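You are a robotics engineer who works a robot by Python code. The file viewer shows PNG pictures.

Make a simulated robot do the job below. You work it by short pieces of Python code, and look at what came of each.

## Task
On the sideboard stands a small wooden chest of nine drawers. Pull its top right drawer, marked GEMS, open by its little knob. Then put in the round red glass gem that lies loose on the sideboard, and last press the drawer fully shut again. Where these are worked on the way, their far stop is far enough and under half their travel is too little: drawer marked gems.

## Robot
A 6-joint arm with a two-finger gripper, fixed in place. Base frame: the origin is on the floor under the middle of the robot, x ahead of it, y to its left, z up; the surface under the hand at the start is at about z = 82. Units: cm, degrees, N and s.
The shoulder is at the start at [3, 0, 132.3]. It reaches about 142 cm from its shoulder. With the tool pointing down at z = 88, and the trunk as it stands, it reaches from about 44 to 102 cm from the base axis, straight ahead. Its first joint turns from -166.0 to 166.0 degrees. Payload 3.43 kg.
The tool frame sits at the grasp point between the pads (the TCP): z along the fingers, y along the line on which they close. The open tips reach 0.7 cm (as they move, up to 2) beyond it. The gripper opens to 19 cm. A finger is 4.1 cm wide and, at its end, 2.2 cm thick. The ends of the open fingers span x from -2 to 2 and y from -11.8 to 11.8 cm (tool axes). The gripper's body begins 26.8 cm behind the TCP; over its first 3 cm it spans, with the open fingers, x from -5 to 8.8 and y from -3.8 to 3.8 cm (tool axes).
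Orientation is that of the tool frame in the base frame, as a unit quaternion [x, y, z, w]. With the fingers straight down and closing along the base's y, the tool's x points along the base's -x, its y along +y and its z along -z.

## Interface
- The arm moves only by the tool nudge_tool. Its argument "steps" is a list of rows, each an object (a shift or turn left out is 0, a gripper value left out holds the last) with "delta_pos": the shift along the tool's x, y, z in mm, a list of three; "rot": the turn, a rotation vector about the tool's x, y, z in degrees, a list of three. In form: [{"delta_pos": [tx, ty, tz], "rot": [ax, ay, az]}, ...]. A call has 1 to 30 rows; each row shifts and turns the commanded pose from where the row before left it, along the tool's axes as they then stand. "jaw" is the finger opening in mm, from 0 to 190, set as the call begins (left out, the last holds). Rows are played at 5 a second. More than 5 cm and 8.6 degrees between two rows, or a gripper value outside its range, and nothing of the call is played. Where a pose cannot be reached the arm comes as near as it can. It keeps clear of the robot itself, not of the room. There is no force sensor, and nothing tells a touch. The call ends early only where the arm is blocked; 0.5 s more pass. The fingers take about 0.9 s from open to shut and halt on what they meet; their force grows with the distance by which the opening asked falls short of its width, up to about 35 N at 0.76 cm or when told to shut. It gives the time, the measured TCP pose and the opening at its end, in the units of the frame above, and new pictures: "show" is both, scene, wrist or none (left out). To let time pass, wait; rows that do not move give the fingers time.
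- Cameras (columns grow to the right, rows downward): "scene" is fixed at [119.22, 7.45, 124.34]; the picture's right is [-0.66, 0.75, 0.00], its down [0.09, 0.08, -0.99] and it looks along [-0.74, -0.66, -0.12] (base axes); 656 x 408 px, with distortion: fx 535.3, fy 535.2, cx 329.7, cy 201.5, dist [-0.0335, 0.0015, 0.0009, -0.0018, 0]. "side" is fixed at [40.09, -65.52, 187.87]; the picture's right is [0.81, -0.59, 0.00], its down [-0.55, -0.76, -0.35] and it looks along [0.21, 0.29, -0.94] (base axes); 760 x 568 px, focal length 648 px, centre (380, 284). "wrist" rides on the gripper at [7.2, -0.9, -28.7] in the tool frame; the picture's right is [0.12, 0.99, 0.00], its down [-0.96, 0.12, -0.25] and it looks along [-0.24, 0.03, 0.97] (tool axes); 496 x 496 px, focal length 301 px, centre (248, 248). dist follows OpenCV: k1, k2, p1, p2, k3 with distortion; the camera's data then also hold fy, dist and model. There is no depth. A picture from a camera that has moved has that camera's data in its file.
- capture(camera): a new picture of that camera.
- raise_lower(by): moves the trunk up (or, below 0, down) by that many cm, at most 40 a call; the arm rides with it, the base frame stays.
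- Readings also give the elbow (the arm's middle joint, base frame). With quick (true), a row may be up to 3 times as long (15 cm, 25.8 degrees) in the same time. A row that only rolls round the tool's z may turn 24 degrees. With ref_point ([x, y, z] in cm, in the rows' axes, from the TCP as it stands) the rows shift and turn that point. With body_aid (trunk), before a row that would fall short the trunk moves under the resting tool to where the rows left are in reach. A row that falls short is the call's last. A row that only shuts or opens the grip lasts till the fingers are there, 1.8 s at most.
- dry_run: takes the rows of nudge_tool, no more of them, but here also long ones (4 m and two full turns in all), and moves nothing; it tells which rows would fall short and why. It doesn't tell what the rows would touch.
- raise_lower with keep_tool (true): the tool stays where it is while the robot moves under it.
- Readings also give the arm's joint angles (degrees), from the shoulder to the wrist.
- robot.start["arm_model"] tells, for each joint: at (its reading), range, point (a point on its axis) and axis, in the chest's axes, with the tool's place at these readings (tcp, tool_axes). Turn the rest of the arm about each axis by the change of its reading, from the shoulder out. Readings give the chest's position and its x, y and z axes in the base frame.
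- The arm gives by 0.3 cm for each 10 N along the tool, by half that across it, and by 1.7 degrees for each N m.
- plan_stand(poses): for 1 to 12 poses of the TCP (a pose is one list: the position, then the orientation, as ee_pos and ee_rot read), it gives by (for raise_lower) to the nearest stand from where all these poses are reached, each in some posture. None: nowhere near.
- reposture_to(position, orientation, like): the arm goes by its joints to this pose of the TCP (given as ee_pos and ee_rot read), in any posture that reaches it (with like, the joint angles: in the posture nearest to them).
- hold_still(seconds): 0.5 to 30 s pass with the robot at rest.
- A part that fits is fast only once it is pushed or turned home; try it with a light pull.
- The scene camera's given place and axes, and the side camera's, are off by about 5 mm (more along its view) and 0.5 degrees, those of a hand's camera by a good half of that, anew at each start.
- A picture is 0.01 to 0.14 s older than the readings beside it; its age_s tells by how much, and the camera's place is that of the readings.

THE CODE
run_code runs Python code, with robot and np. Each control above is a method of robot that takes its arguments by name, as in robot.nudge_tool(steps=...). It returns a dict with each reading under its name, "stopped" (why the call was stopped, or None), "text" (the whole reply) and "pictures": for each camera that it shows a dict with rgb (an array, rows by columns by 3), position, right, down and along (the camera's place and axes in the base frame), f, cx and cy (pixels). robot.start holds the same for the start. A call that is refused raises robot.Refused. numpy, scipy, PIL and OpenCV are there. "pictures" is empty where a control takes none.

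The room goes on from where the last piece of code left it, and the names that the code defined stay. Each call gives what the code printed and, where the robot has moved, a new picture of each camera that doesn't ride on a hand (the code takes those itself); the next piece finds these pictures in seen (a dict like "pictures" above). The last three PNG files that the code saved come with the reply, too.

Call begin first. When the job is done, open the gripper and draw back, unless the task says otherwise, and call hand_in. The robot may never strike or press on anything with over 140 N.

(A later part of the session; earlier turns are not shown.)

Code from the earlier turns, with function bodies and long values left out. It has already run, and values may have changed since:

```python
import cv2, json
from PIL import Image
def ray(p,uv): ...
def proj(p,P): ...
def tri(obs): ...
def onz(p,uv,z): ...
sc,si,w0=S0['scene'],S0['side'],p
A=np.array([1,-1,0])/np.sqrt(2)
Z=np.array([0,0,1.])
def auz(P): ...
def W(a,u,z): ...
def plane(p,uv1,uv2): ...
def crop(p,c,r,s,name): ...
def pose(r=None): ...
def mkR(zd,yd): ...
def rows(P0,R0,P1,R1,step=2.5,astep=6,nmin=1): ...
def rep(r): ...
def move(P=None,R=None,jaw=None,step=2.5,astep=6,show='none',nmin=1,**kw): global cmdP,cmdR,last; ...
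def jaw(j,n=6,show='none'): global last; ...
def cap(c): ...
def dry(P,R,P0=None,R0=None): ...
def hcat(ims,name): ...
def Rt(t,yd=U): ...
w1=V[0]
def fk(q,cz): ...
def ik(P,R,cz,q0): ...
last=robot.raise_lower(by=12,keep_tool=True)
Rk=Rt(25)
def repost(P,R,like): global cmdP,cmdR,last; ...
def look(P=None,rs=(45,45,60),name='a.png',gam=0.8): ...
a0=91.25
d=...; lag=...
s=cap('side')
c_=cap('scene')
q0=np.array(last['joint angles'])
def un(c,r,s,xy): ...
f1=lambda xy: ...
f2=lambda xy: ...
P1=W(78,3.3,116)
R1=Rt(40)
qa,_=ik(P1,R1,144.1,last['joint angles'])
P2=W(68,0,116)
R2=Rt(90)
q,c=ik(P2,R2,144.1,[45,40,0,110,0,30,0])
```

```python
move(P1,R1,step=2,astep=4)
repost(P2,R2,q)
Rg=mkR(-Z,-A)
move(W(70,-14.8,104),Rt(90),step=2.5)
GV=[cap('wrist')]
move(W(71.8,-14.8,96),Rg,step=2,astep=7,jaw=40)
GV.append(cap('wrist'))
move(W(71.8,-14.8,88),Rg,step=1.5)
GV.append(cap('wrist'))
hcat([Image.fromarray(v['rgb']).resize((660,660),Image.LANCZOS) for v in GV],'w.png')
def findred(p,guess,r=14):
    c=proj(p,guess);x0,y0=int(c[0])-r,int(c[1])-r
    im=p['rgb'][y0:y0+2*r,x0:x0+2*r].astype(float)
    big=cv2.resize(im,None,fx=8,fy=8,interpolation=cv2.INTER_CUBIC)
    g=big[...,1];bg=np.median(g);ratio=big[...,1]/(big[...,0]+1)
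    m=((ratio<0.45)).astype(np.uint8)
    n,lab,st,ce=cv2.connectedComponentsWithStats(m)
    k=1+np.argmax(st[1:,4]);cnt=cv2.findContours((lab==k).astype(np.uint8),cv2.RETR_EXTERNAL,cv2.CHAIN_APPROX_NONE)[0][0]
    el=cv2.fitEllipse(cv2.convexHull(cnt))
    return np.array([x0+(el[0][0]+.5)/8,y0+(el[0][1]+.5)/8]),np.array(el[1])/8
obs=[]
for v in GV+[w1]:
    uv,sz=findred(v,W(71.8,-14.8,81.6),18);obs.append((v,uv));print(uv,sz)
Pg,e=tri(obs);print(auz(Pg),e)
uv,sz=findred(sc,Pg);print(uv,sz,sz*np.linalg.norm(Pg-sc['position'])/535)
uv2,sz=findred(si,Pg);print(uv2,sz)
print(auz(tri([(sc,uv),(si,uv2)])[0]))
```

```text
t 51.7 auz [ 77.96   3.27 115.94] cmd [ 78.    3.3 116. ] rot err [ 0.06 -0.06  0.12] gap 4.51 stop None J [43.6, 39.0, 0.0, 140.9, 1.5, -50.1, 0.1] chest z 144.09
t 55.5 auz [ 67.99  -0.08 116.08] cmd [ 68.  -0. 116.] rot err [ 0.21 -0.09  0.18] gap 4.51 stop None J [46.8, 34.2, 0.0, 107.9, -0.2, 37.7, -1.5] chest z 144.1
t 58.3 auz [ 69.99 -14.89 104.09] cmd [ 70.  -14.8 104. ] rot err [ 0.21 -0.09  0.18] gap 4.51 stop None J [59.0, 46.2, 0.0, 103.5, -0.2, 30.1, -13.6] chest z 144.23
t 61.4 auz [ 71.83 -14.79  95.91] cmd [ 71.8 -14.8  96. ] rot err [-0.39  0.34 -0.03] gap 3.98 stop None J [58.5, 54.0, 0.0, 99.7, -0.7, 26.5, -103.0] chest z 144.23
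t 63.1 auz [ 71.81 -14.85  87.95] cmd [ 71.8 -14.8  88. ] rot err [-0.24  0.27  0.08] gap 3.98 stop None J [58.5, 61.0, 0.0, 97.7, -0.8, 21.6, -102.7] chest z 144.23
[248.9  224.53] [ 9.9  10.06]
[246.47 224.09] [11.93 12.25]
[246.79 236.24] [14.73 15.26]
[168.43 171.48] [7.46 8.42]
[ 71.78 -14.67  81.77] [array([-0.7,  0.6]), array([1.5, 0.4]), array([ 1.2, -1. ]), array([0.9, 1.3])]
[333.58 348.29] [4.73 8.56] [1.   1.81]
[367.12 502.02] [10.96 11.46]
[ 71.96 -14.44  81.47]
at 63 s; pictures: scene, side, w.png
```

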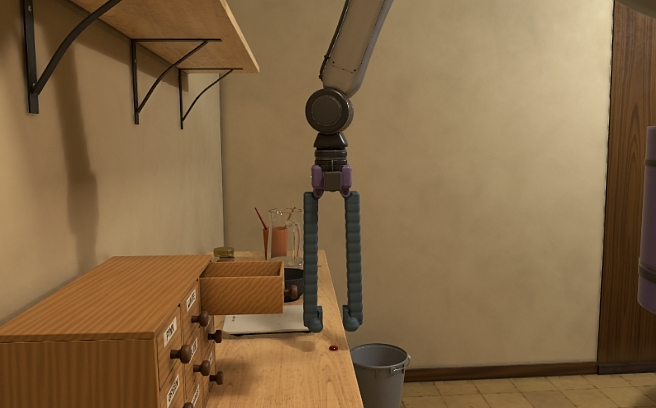

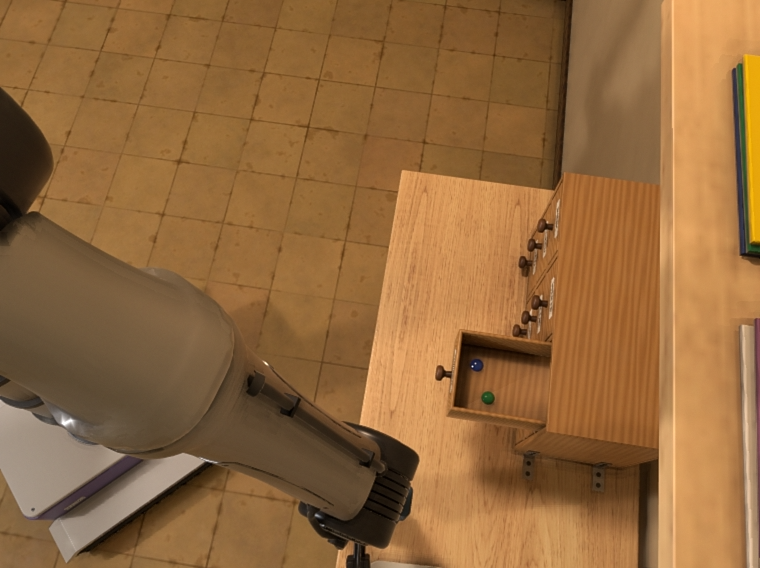

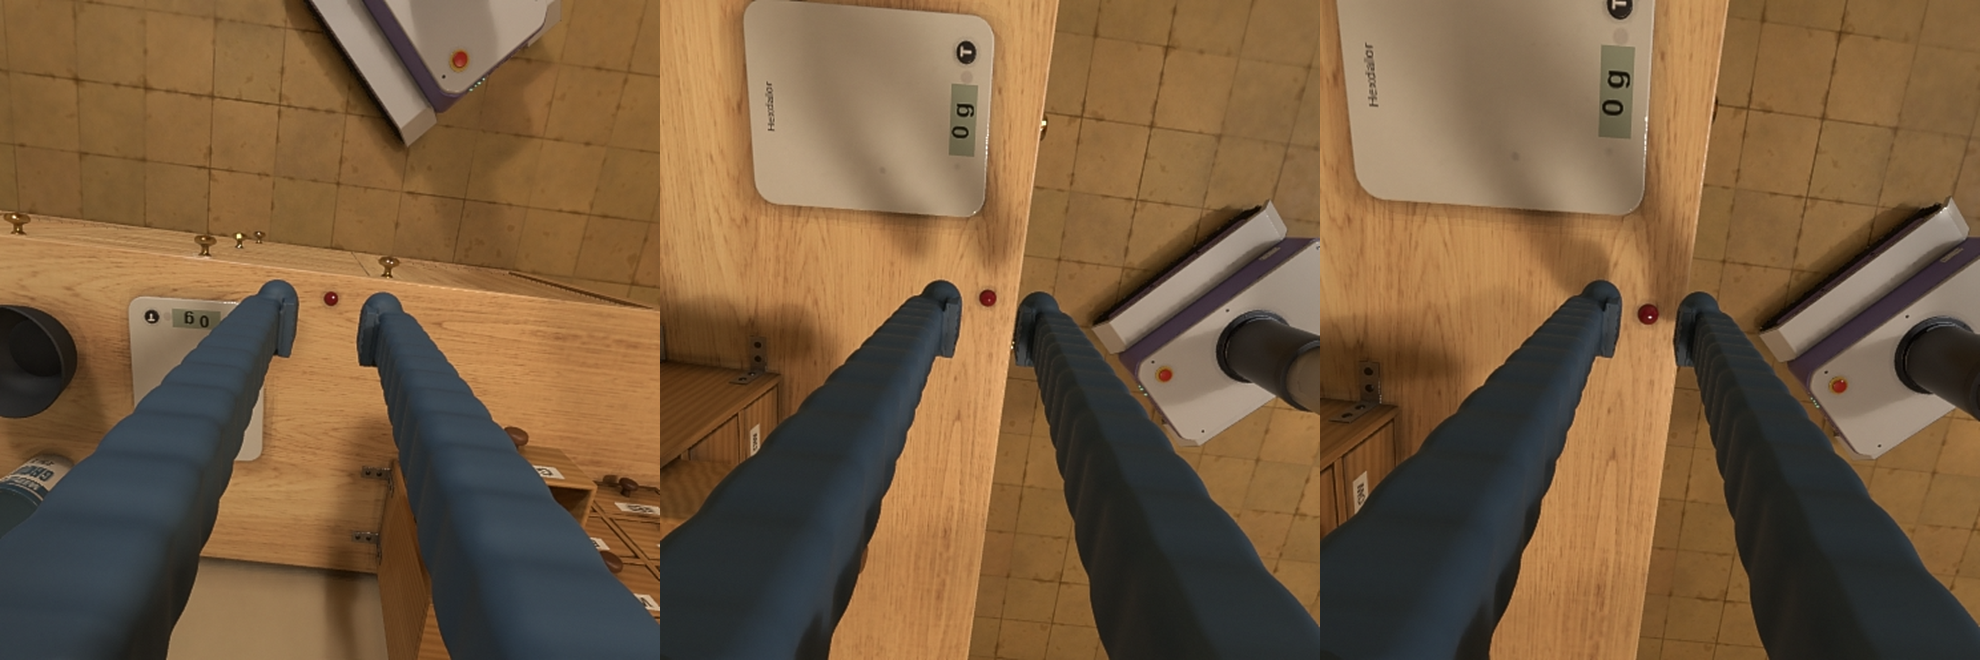

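```python
move(W(74,-10,86),Rg,step=1.5,jaw=20)
move(W(74,-10,84.2),Rg,step=0.5)
for z in np.arange(83.9,82.2,-0.2):
    move(W(74,-10,z),Rg,step=0.2,nmin=2)
    if last['stopped'] or pose()[0][2]-z>0.3: break
L=look(rs=(30,45,50))
```

```text
t 64.2 auz [73.99 -9.98 85.98] cmd [ 74. -10.  86.] rot err [-0.04  0.11  0.08] gap 1.99 stop None J [54.6, 63.2, 0.0, 95.3, -0.1, 21.5, -99.3] chest z 144.23
t 65.4 auz [ 73.98 -10.06  84.15] cmd [ 74.  -10.   84.2] rot err [-0.06 -0.15  0.08] gap 1.99 stop None J [54.7, 64.8, 0.0, 94.7, 0.4, 20.5, -100.0] chest z 144.23
t 66.0 auz [74.03 -9.9  84.06] cmd [ 74.  -10.   83.9] rot err [-0.06 -0.15  0.08] gap 1.99 stop None J [54.6, 65.0, 0.0, 94.5, 0.3, 20.5, -99.8] chest z 144.23
t 66.4 auz [74.03 -9.9  84.05] cmd [ 74.  -10.   83.7] rot err [-0.06 -0.15  0.08] gap 1.99 stop None J [54.7, 65.0, 0.0, 94.5, 0.4, 20.5, -100.0] chest z 144.24
at 66 s; pictures: scene, side, a.png
```

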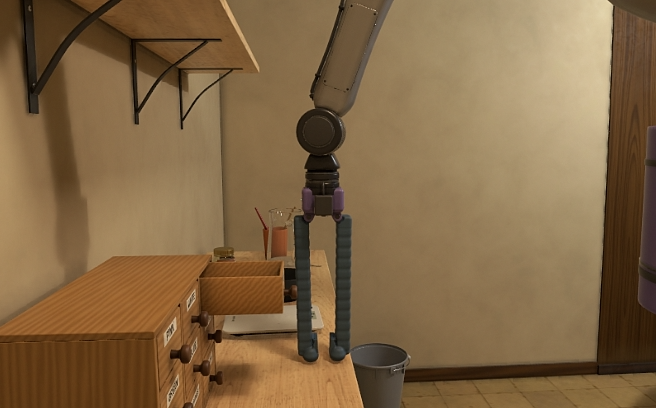

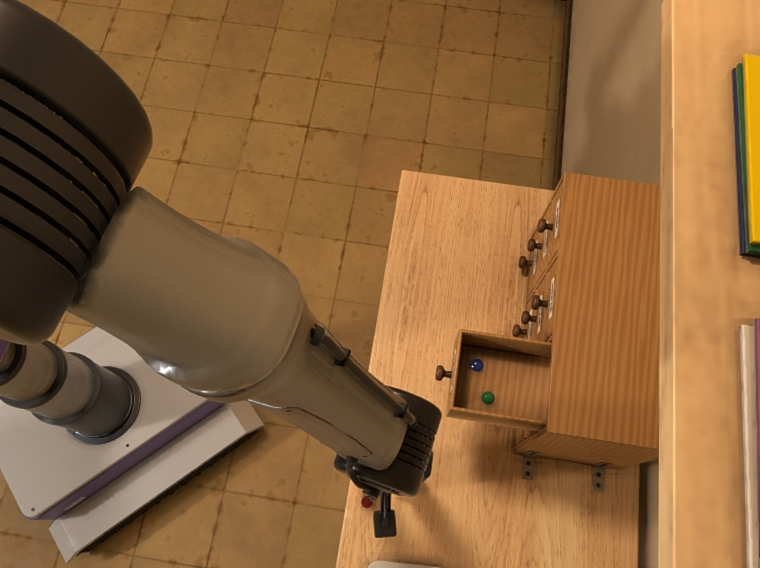

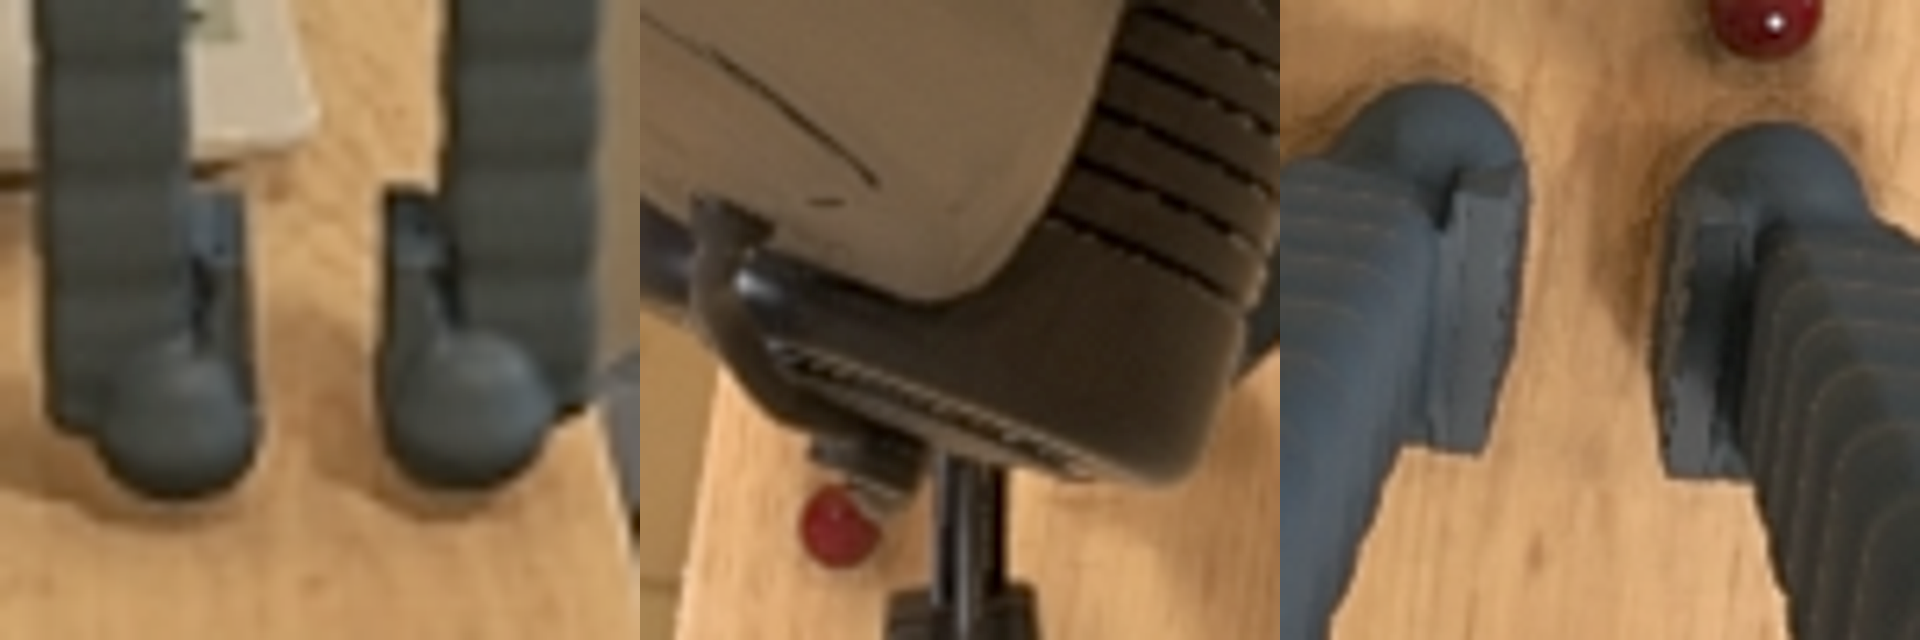

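```python
move(W(74,-10,83.4),Rg,step=0.15,nmin=2)
L=look(rs=(30,45,50))
for z in (83.7,83.9,84.1,84.3,84.6):
    move(W(74,-10,z),Rg,step=0.2,nmin=2)
move(W(74,-10,86.5),Rg,step=1)
```

```text
t 66.9 auz [74.03 -9.9  84.05] cmd [ 74.  -10.   83.4] rot err [-0.06 -0.15  0.08] gap 1.99 stop None J [54.7, 65.1, 0.0, 94.4, 0.4, 20.6, -100.0] chest z 144.17
t 67.4 auz [74.03 -9.9  84.05] cmd [ 74.  -10.   83.7] rot err [-0.06 -0.15  0.08] gap 1.99 stop None J [54.7, 65.0, 0.0, 94.4, 0.4, 20.6, -100.0] chest z 144.15
t 67.9 auz [74.03 -9.9  84.05] cmd [ 74.  -10.   83.9] rot err [-0.06 -0.15  0.08] gap 1.99 stop None J [54.7, 65.0, 0.0, 94.5, 0.4, 20.5, -100.0] chest z 144.15
t 68.8 auz [74.03 -9.94 84.08] cmd [ 74.  -10.   84.1] rot err [ 0.09 -0.21  0.08] gap 1.99 stop None J [54.7, 64.9, 0.0, 94.6, 0.4, 20.4, -100.0] chest z 144.23
t 69.6 auz [ 73.93 -10.01  84.25] cmd [ 74.  -10.   84.3] rot err [ 0.09 -0.21  0.08] gap 1.99 stop None J [54.7, 64.7, 0.0, 94.8, 0.4, 20.4, -99.9] chest z 144.24
t 70.3 auz [73.98 -9.98 84.56] cmd [ 74.  -10.   84.6] rot err [ 0.09 -0.21  0.08] gap 1.99 stop None J [54.7, 64.5, 0.0, 94.9, 0.4, 20.5, -99.9] chest z 144.24
t 71.1 auz [73.93 -9.98 86.45] cmd [ 74.  -10.   86.5] rot err [ 0.26 -0.02  0.08] gap 1.99 stop None J [54.7, 62.7, 0.0, 95.8, 0.3, 21.4, -99.9] chest z 144.24
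at 71 s; pictures: scene, side, a.png
```

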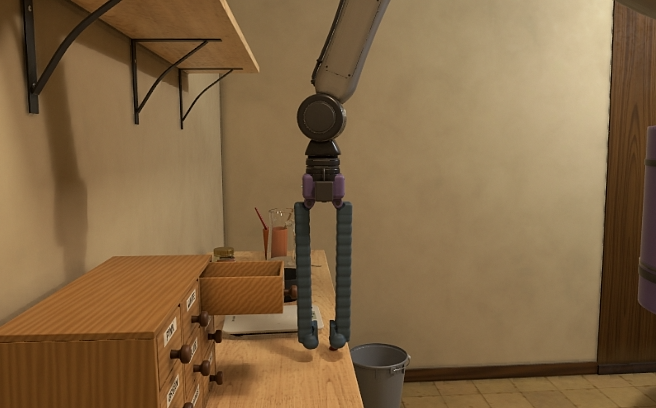

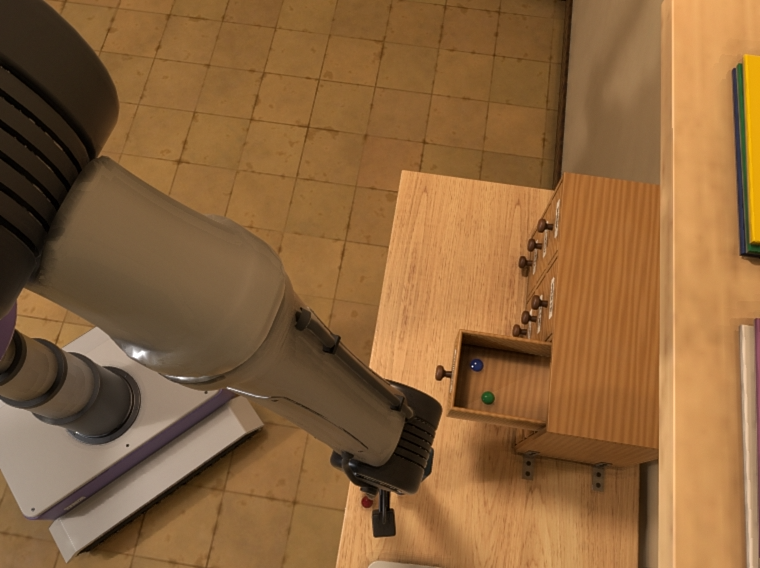

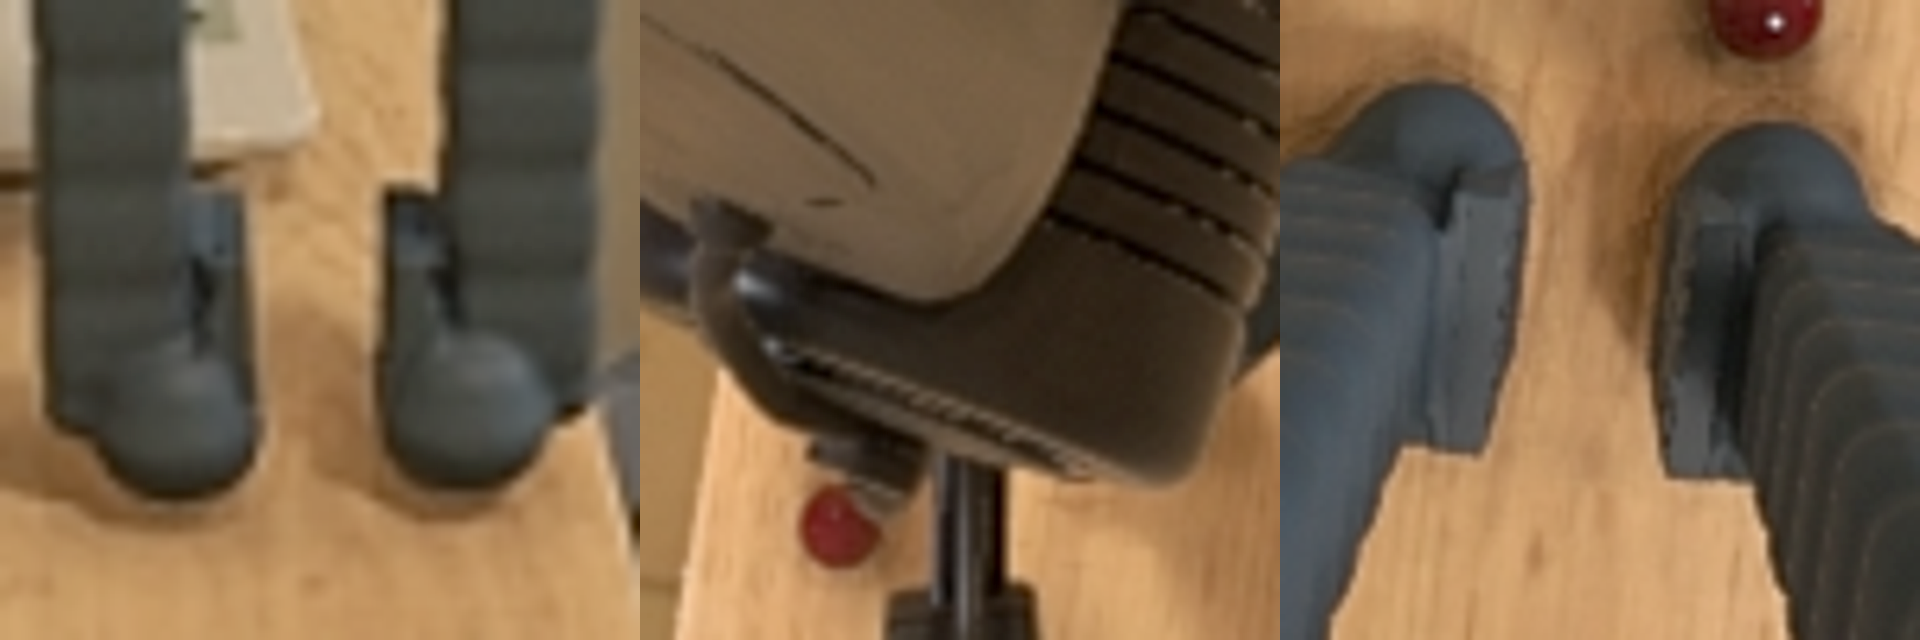

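```python
move(W(71.8,-14.7,86.5),Rg,step=1,jaw=32)
def gemrel(zc=82.45):
    v=cap('wrist');uv,sz=findred(v,W(71.8,-14.8,zc),24);Pg=onz(v,uv,zc);P,R=pose()
    print('gem',auz(Pg),'uv',uv,'size',sz,'tool',R.inv().apply(Pg-P));return Pg
Pg=gemrel()
move(W(71.8,-14.7,85.1),Rg,step=0.5)
Pg=gemrel()
L=look(rs=(30,45,50))
```

```text
t 72.7 auz [ 71.64 -14.71  86.5 ] cmd [ 71.8 -14.7  86.5] rot err [ 0.19 -0.17  0.08] gap 3.18 stop None J [58.8, 62.1, 0.0, 97.9, 0.7, 19.8, -104.3] chest z 144.24
gem [ 71.91 -14.63  82.45] uv [245.42 237.9 ] size [15.41 16.08] tool [-0.07 -0.26  4.05]
t 73.8 auz [ 71.69 -14.68  84.96] cmd [ 71.8 -14.7  85.1] rot err [ 0.15 -0.06  0.08] gap 3.18 stop None J [58.7, 63.5, 0.0, 97.1, 0.4, 19.3, -103.9] chest z 144.24
gem [ 71.88 -14.8   82.45] uv [246.17 240.74] size [15.98 16.75] tool [ 0.12 -0.19  2.51]
at 74 s; pictures: scene, side, a.png
```

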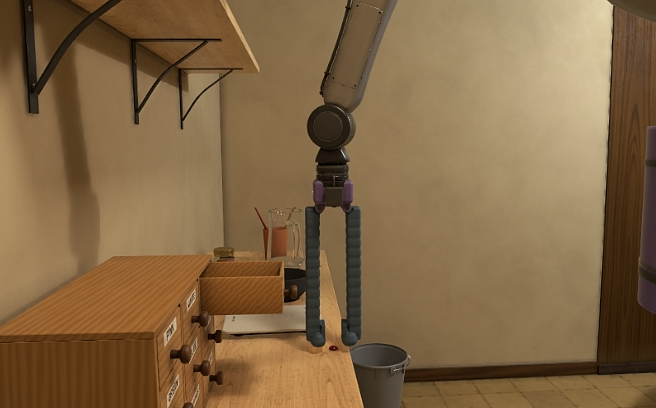

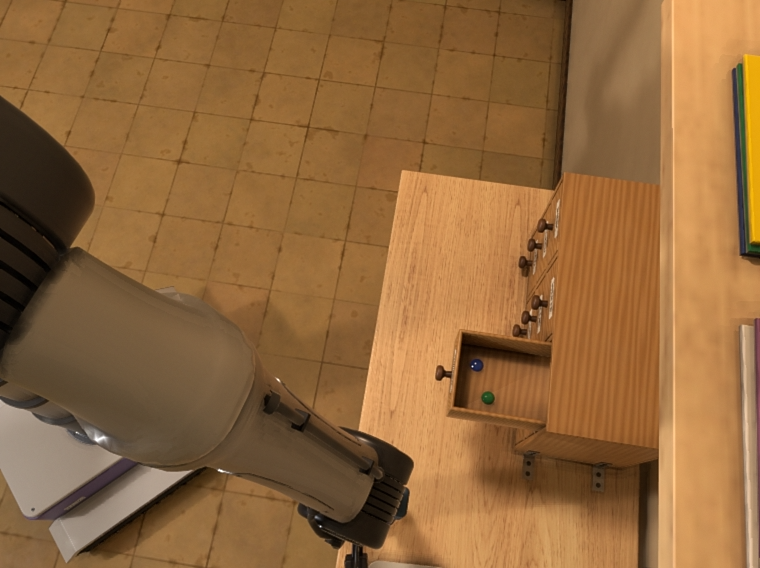

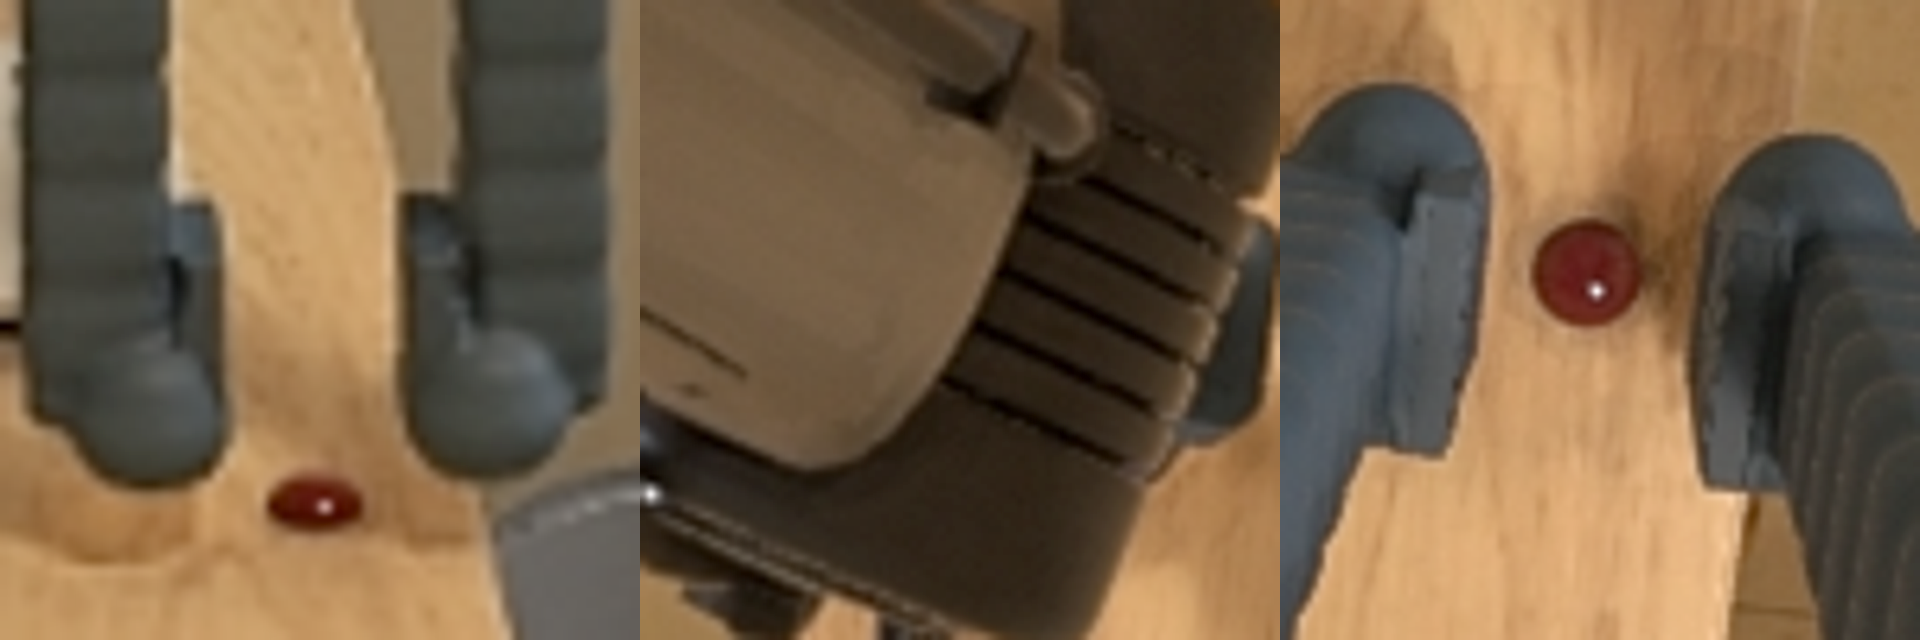

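```python
move(W(71.82,-14.5,84.5),Rg,step=0.3,jaw=26)
move(W(71.82,-14.5,84.08),Rg,step=0.15)
L=look(rs=(30,45,50),name='a.png')
jaw(21,3)
jaw(13,5)
L=look(rs=(30,45,50),name='b.png')
```

```text
t 74.7 auz [ 71.74 -14.45  84.33] cmd [ 71.82 -14.5   84.5 ] rot err [ 0.04 -0.11 -0.03] gap 2.6 stop None J [58.5, 64.0, 0.0, 96.9, 0.3, 19.0, -103.6] chest z 144.24
t 75.6 auz [ 71.71 -14.48  83.82] cmd [ 71.82 -14.5   84.08] rot err [ 0.    0.   -0.03] gap 2.6 stop None J [58.5, 64.4, 0.0, 96.6, 0.2, 18.9, -103.6] chest z 144.24
t 76.6 auz [ 71.7  -14.51  83.85] cmd [ 71.82 -14.5   84.08] rot err [ 0.    0.   -0.03] gap 2.11 stop None J [58.5, 64.4, 0.0, 96.7, 0.1, 19.0, -103.5] chest z 144.24
t 78.0 auz [ 71.74 -14.47  83.87] cmd [ 71.82 -14.5   84.08] rot err [ 0.    0.   -0.03] gap 1.32 stop None J [58.4, 64.4, 0.0, 96.6, 0.0, 19.1, -103.4] chest z 144.24
at 78 s; pictures: scene, side, a.png, b.png
```

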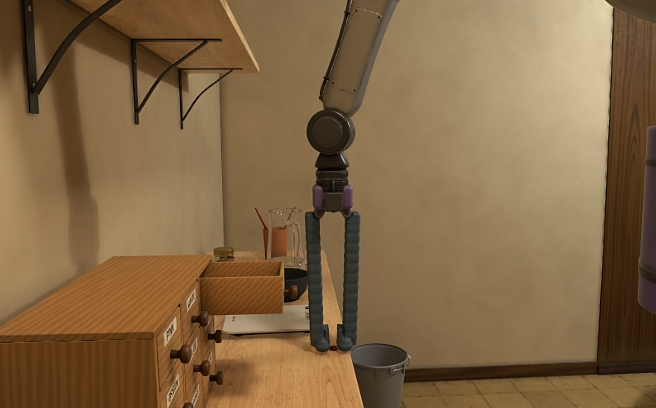

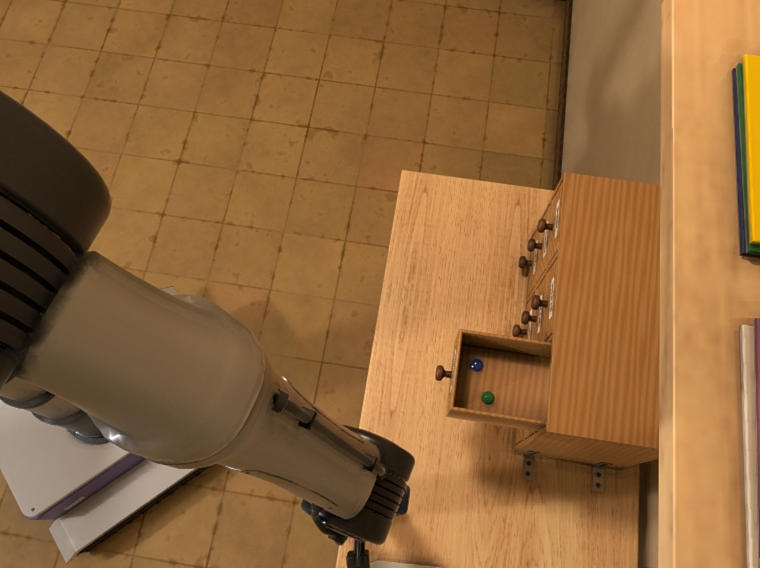

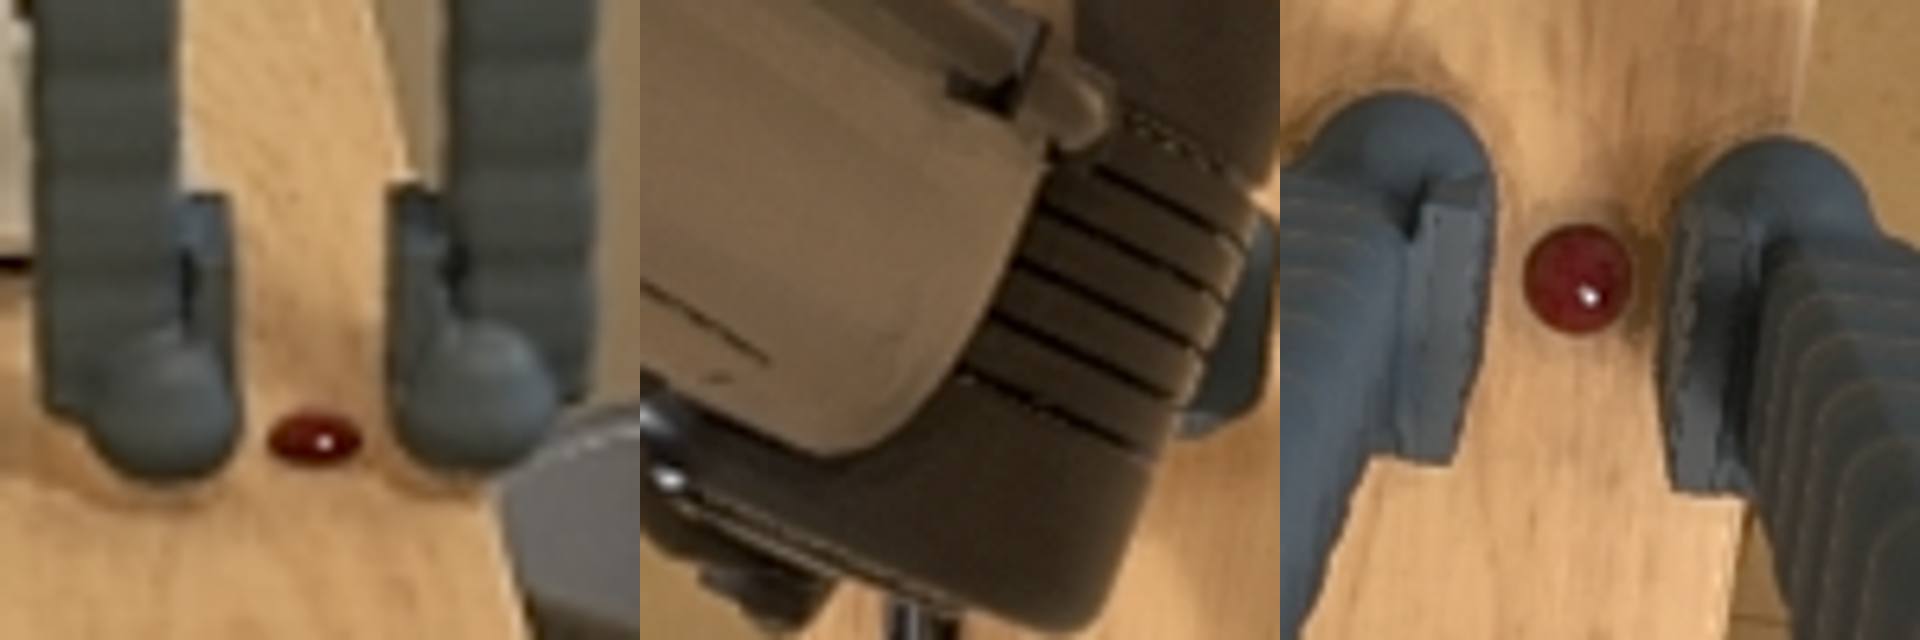

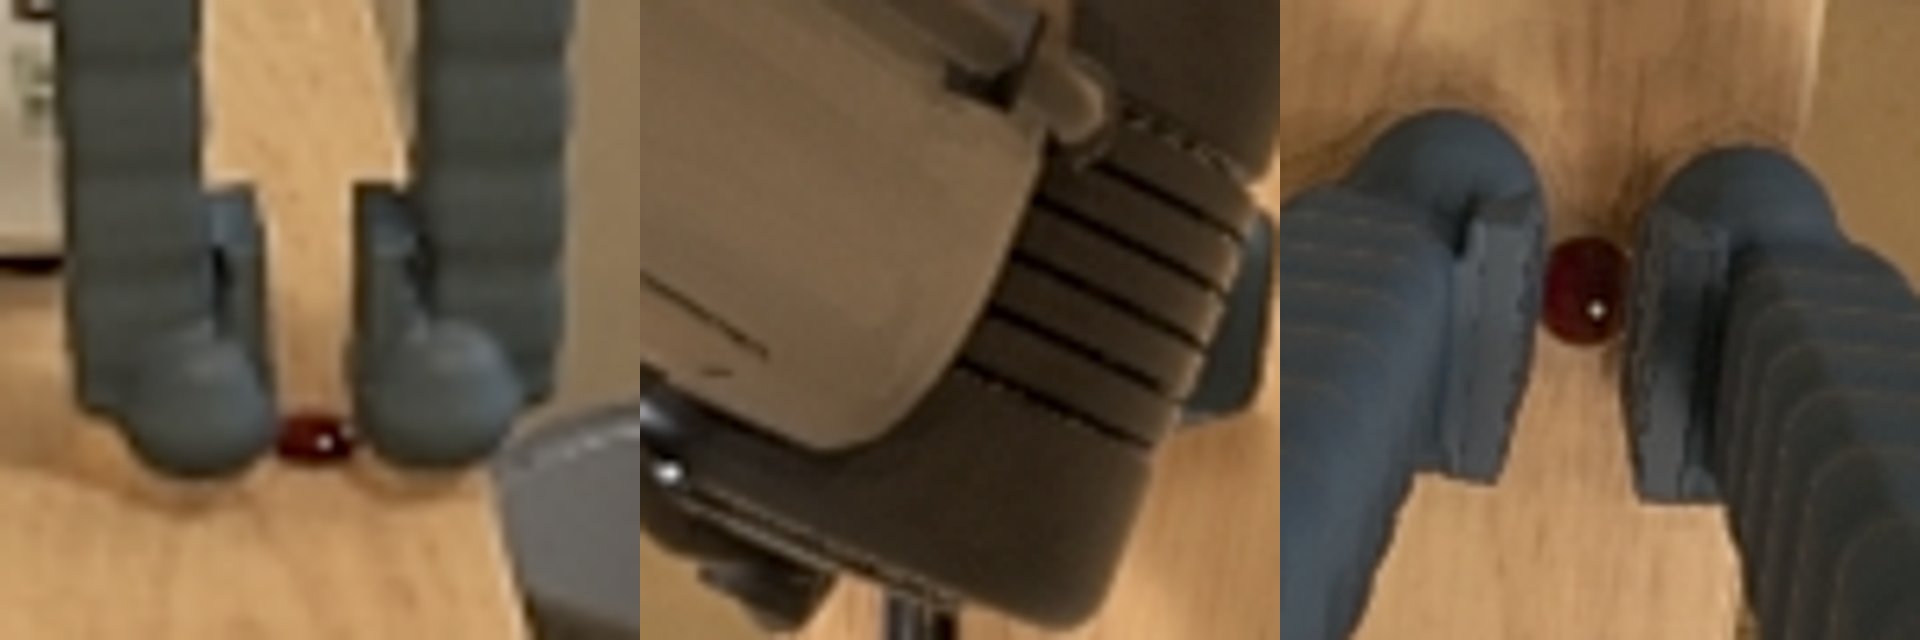

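```python
move(W(71.82,-14.5,83.85),Rg,step=0.12)
jaw(7,5)
L=look(rs=(24,45,40),name='a.png')
```

```text
t 78.6 auz [ 71.69 -14.52  83.8 ] cmd [ 71.82 -14.5   83.85] rot err [ 0.    0.   -0.03] gap 1.3 stop None J [58.4, 64.5, 0.0, 96.5, 0.0, 19.0, -103.3] chest z 144.24
t 80.0 auz [ 71.74 -14.55  84.13] cmd [ 71.82 -14.5   83.85] rot err [0.06 0.15 0.08] gap 0.74 stop None J [58.4, 64.3, 0.0, 96.5, -0.2, 19.1, -103.1] chest z 144.24
at 80 s; pictures: scene, side, a.png
```

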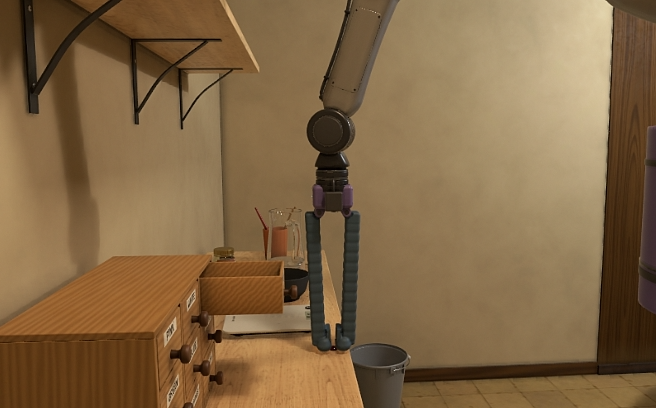

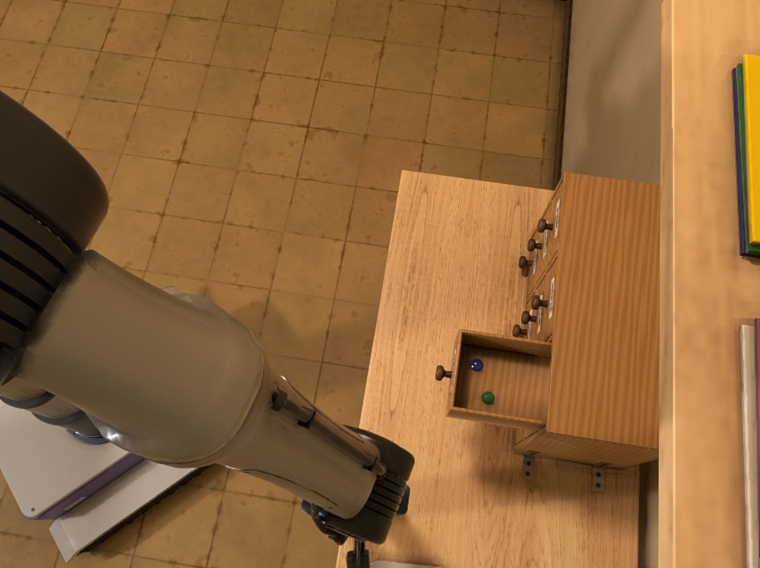

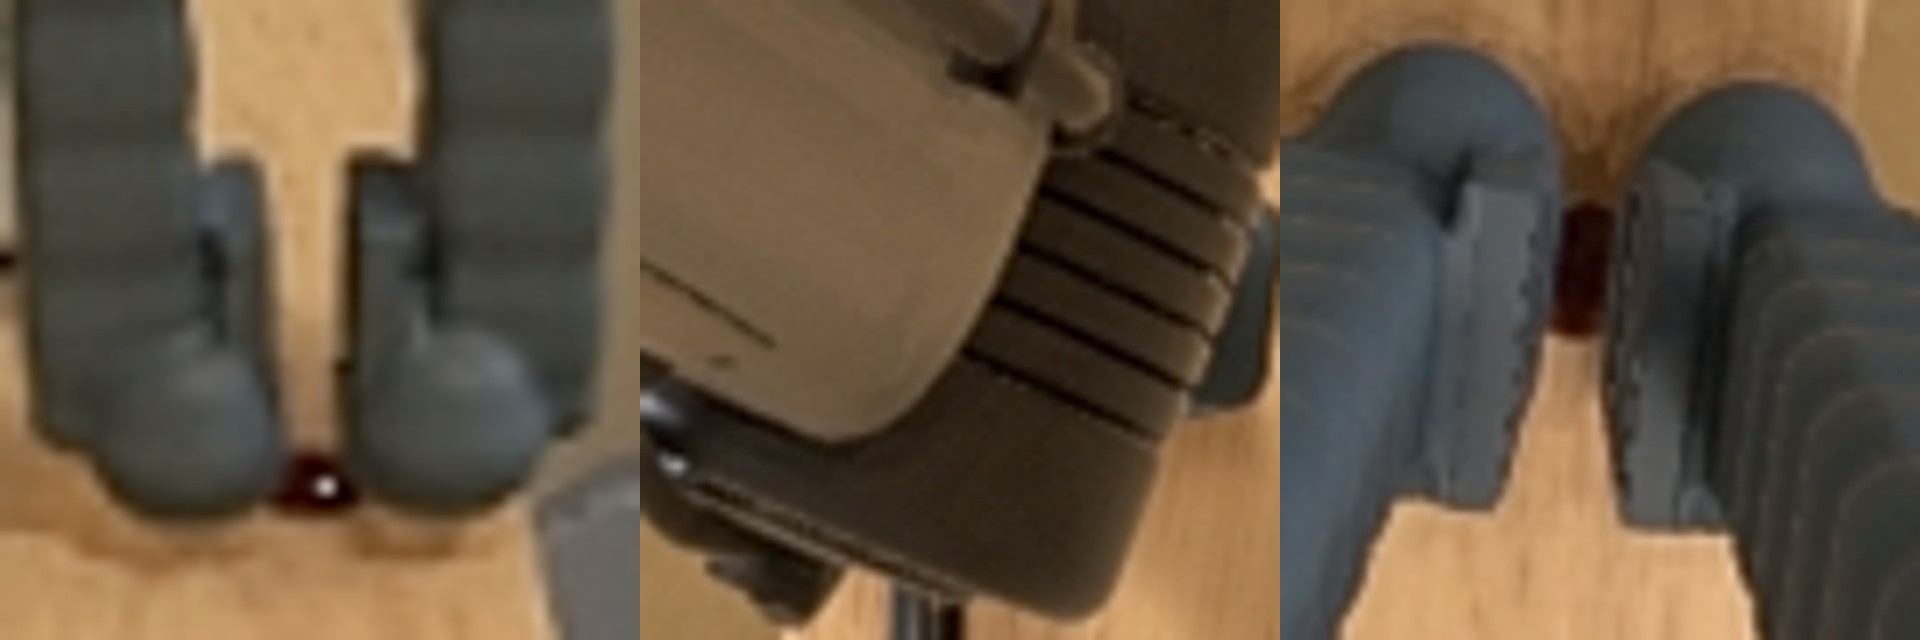

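```python
move(W(71.82,-14.5,84.1),Rg,step=0.15,jaw=26,nmin=4)
move(W(71.82,-14.5,88),Rg,step=1)
Pg=gemrel()
L=look(W(71.8,-14.5,84),rs=(30,45,50))
for cz in (144.1,146):
  for t in (10,15,20,25,30,40):
    print(cz,t,[ik(W(a,u,84.5),Rt(t),cz,[55,70,0,130,0,-80,0])[0][[0,1,3,4,5,6]].round(0) for a,u in ((71.8,-14.5),(76,-8))])
```

```text
t 81.4 auz [ 71.81 -14.47  84.04] cmd [ 71.82 -14.5   84.1 ] rot err [-0.04  0.11  0.08] gap 2.63 stop None J [58.4, 64.4, 0.0, 96.6, -0.2, 19.0, -103.2] chest z 144.23
t 82.8 auz [ 71.86 -14.49  87.96] cmd [ 71.82 -14.5   88.  ] rot err [0.06 0.15 0.08] gap 2.63 stop None J [58.4, 60.8, 0.0, 98.1, -0.2, 21.0, -103.1] chest z 144.24
gem [ 71.95 -14.68  82.45] uv [247.59 233.15] size [14.64 15.24] tool [ 0.18 -0.09  5.51]
144.1 10 [array([  75.,  101.,  115.,  -32., -111.,  -19.]), array([  62.,  100.,  114.,  -18., -113.,  -10.])]
144.1 15 [array([  74.,   97.,  119.,  -30., -107.,  -18.]), array([  62.,   97.,  118.,  -17., -108.,  -10.])]
144.1 20 [array([  73.,   94.,  122.,  -27., -102.,  -17.]), array([  61.,   93.,  121.,  -15., -103.,   -9.])]
144.1 25 [array([ 72.,  90., 125., -25., -96., -15.]), array([ 60.,  89., 124., -14., -97.,  -8.])]
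144.1 30 [array([ 71.,  86., 127., -22., -90., -14.]), array([ 60.,  85., 125., -13., -90.,  -7.])]
144.1 40 [array([ 69.,  78., 129., -18., -75., -11.]), array([ 58.,  77., 126., -11., -73.,  -6.])]
146 10 [array([  75.,  103.,  113.,  -32., -111.,  -18.]), array([  62.,  102.,  112.,  -18., -112.,  -10.])]
146 15 [array([  74.,   99.,  117.,  -29., -107.,  -17.]), array([  62.,   98.,  116.,  -17., -108.,  -10.])]
146 20 [array([  73.,   95.,  120.,  -27., -102.,  -16.]), array([  61.,   95.,  119.,  -15., -102.,   -9.])]
146 25 [array([ 72.,  92., 123., -25., -96., -15.]), array([ 60.,  91., 121., -14., -96.,  -8.])]
146 30 [array([ 71.,  88., 125., -22., -90., -14.]), array([ 60.,  87., 123., -13., -89.,  -7.])]
146 40 [array([ 69.,  80., 127., -18., -75., -11.]), array([ 58.,  79., 125., -11., -74.,  -6.])]
at 83 s; pictures: scene, side, a.png
```

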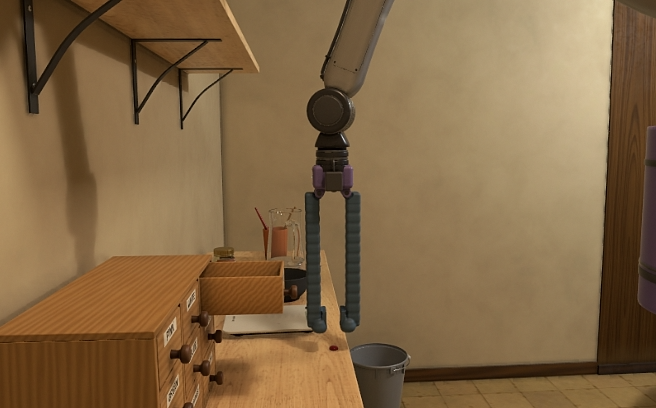

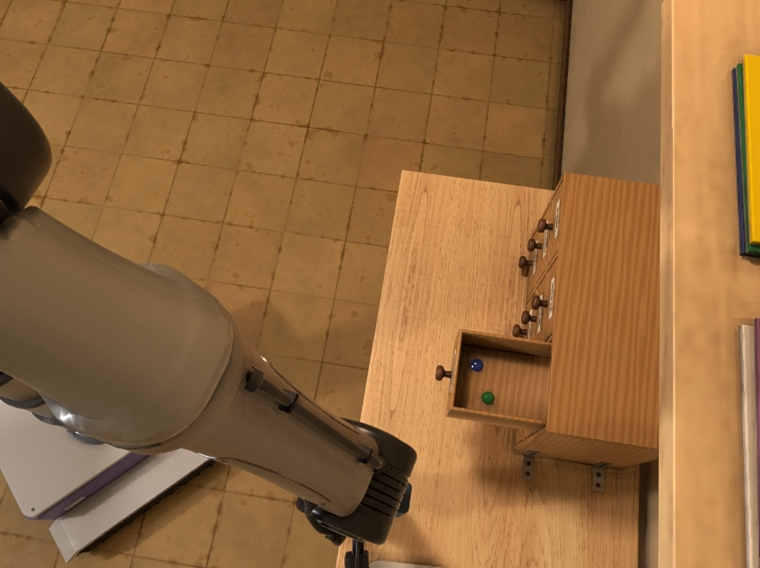

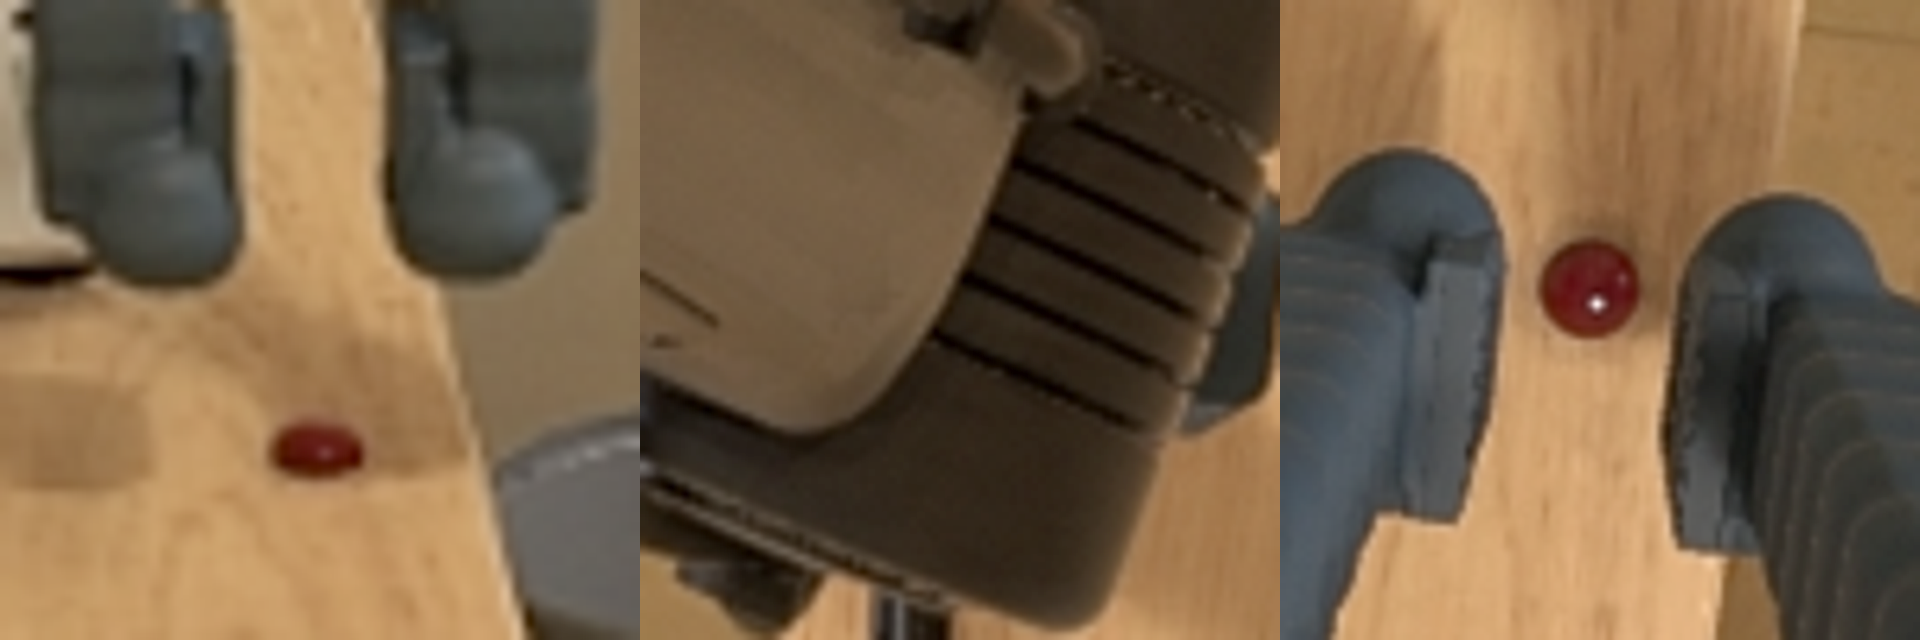

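```python
def safe_repost(P,R,guess,zmin,amax=78):
    cz=last['chest position'][2];q,c=ik(P,R,cz,guess);q0=np.array(last['joint angles'])
    path=np.array([auz(fk(q0+(q-q0)*t,cz)[0]) for t in np.linspace(0,1,11)])
    print(q,c,'zmin',path[:,2].min(),'amax',path[:,0].max())
    assert c<1e-6 and path[:,2].min()>zmin and path[:,0].max()<amax
    repost(P,R,q)
move(W(70,-12,102),Rt(90),step=2,astep=7,jaw=20)
safe_repost(W(70,-10,102),Rt(45),[55,55,0,135,-10,-55,0],90)
move(W(75.5,-7,88),Rt(25),step=1.5,astep=3)
L=look(rs=(30,45,50))
```

```text
t 86.0 auz [ 70.05 -11.99 102.04] cmd [ 70. -12. 102.] rot err [0.04 0.11 0.03] gap 2.0 stop None J [56.7, 47.4, 0.0, 104.5, -0.1, 28.1, -11.6] chest z 144.23
[ 62.34  54.64  -0.   142.87 -13.78 -61.85  -5.87] 2.479955605549402e-25 zmin 95.92715836937737 amax 71.32596488980445
t 89.9 auz [ 69.95 -10.03 102.05] cmd [ 70. -10. 102.] rot err [-0.19  0.02 -0.01] gap 2.0 stop None J [62.7, 54.3, 0.0, 143.0, -14.2, -61.6, -5.8] chest z 144.17
t 92.7 auz [75.49 -7.06 87.94] cmd [75.5 -7.  88. ] rot err [ 0.07  0.02 -0.  ] gap 2.0 stop None J [59.4, 85.9, 0.0, 128.0, -13.2, -98.0, -8.0] chest z 144.1
at 93 s; pictures: scene, side, a.png
```

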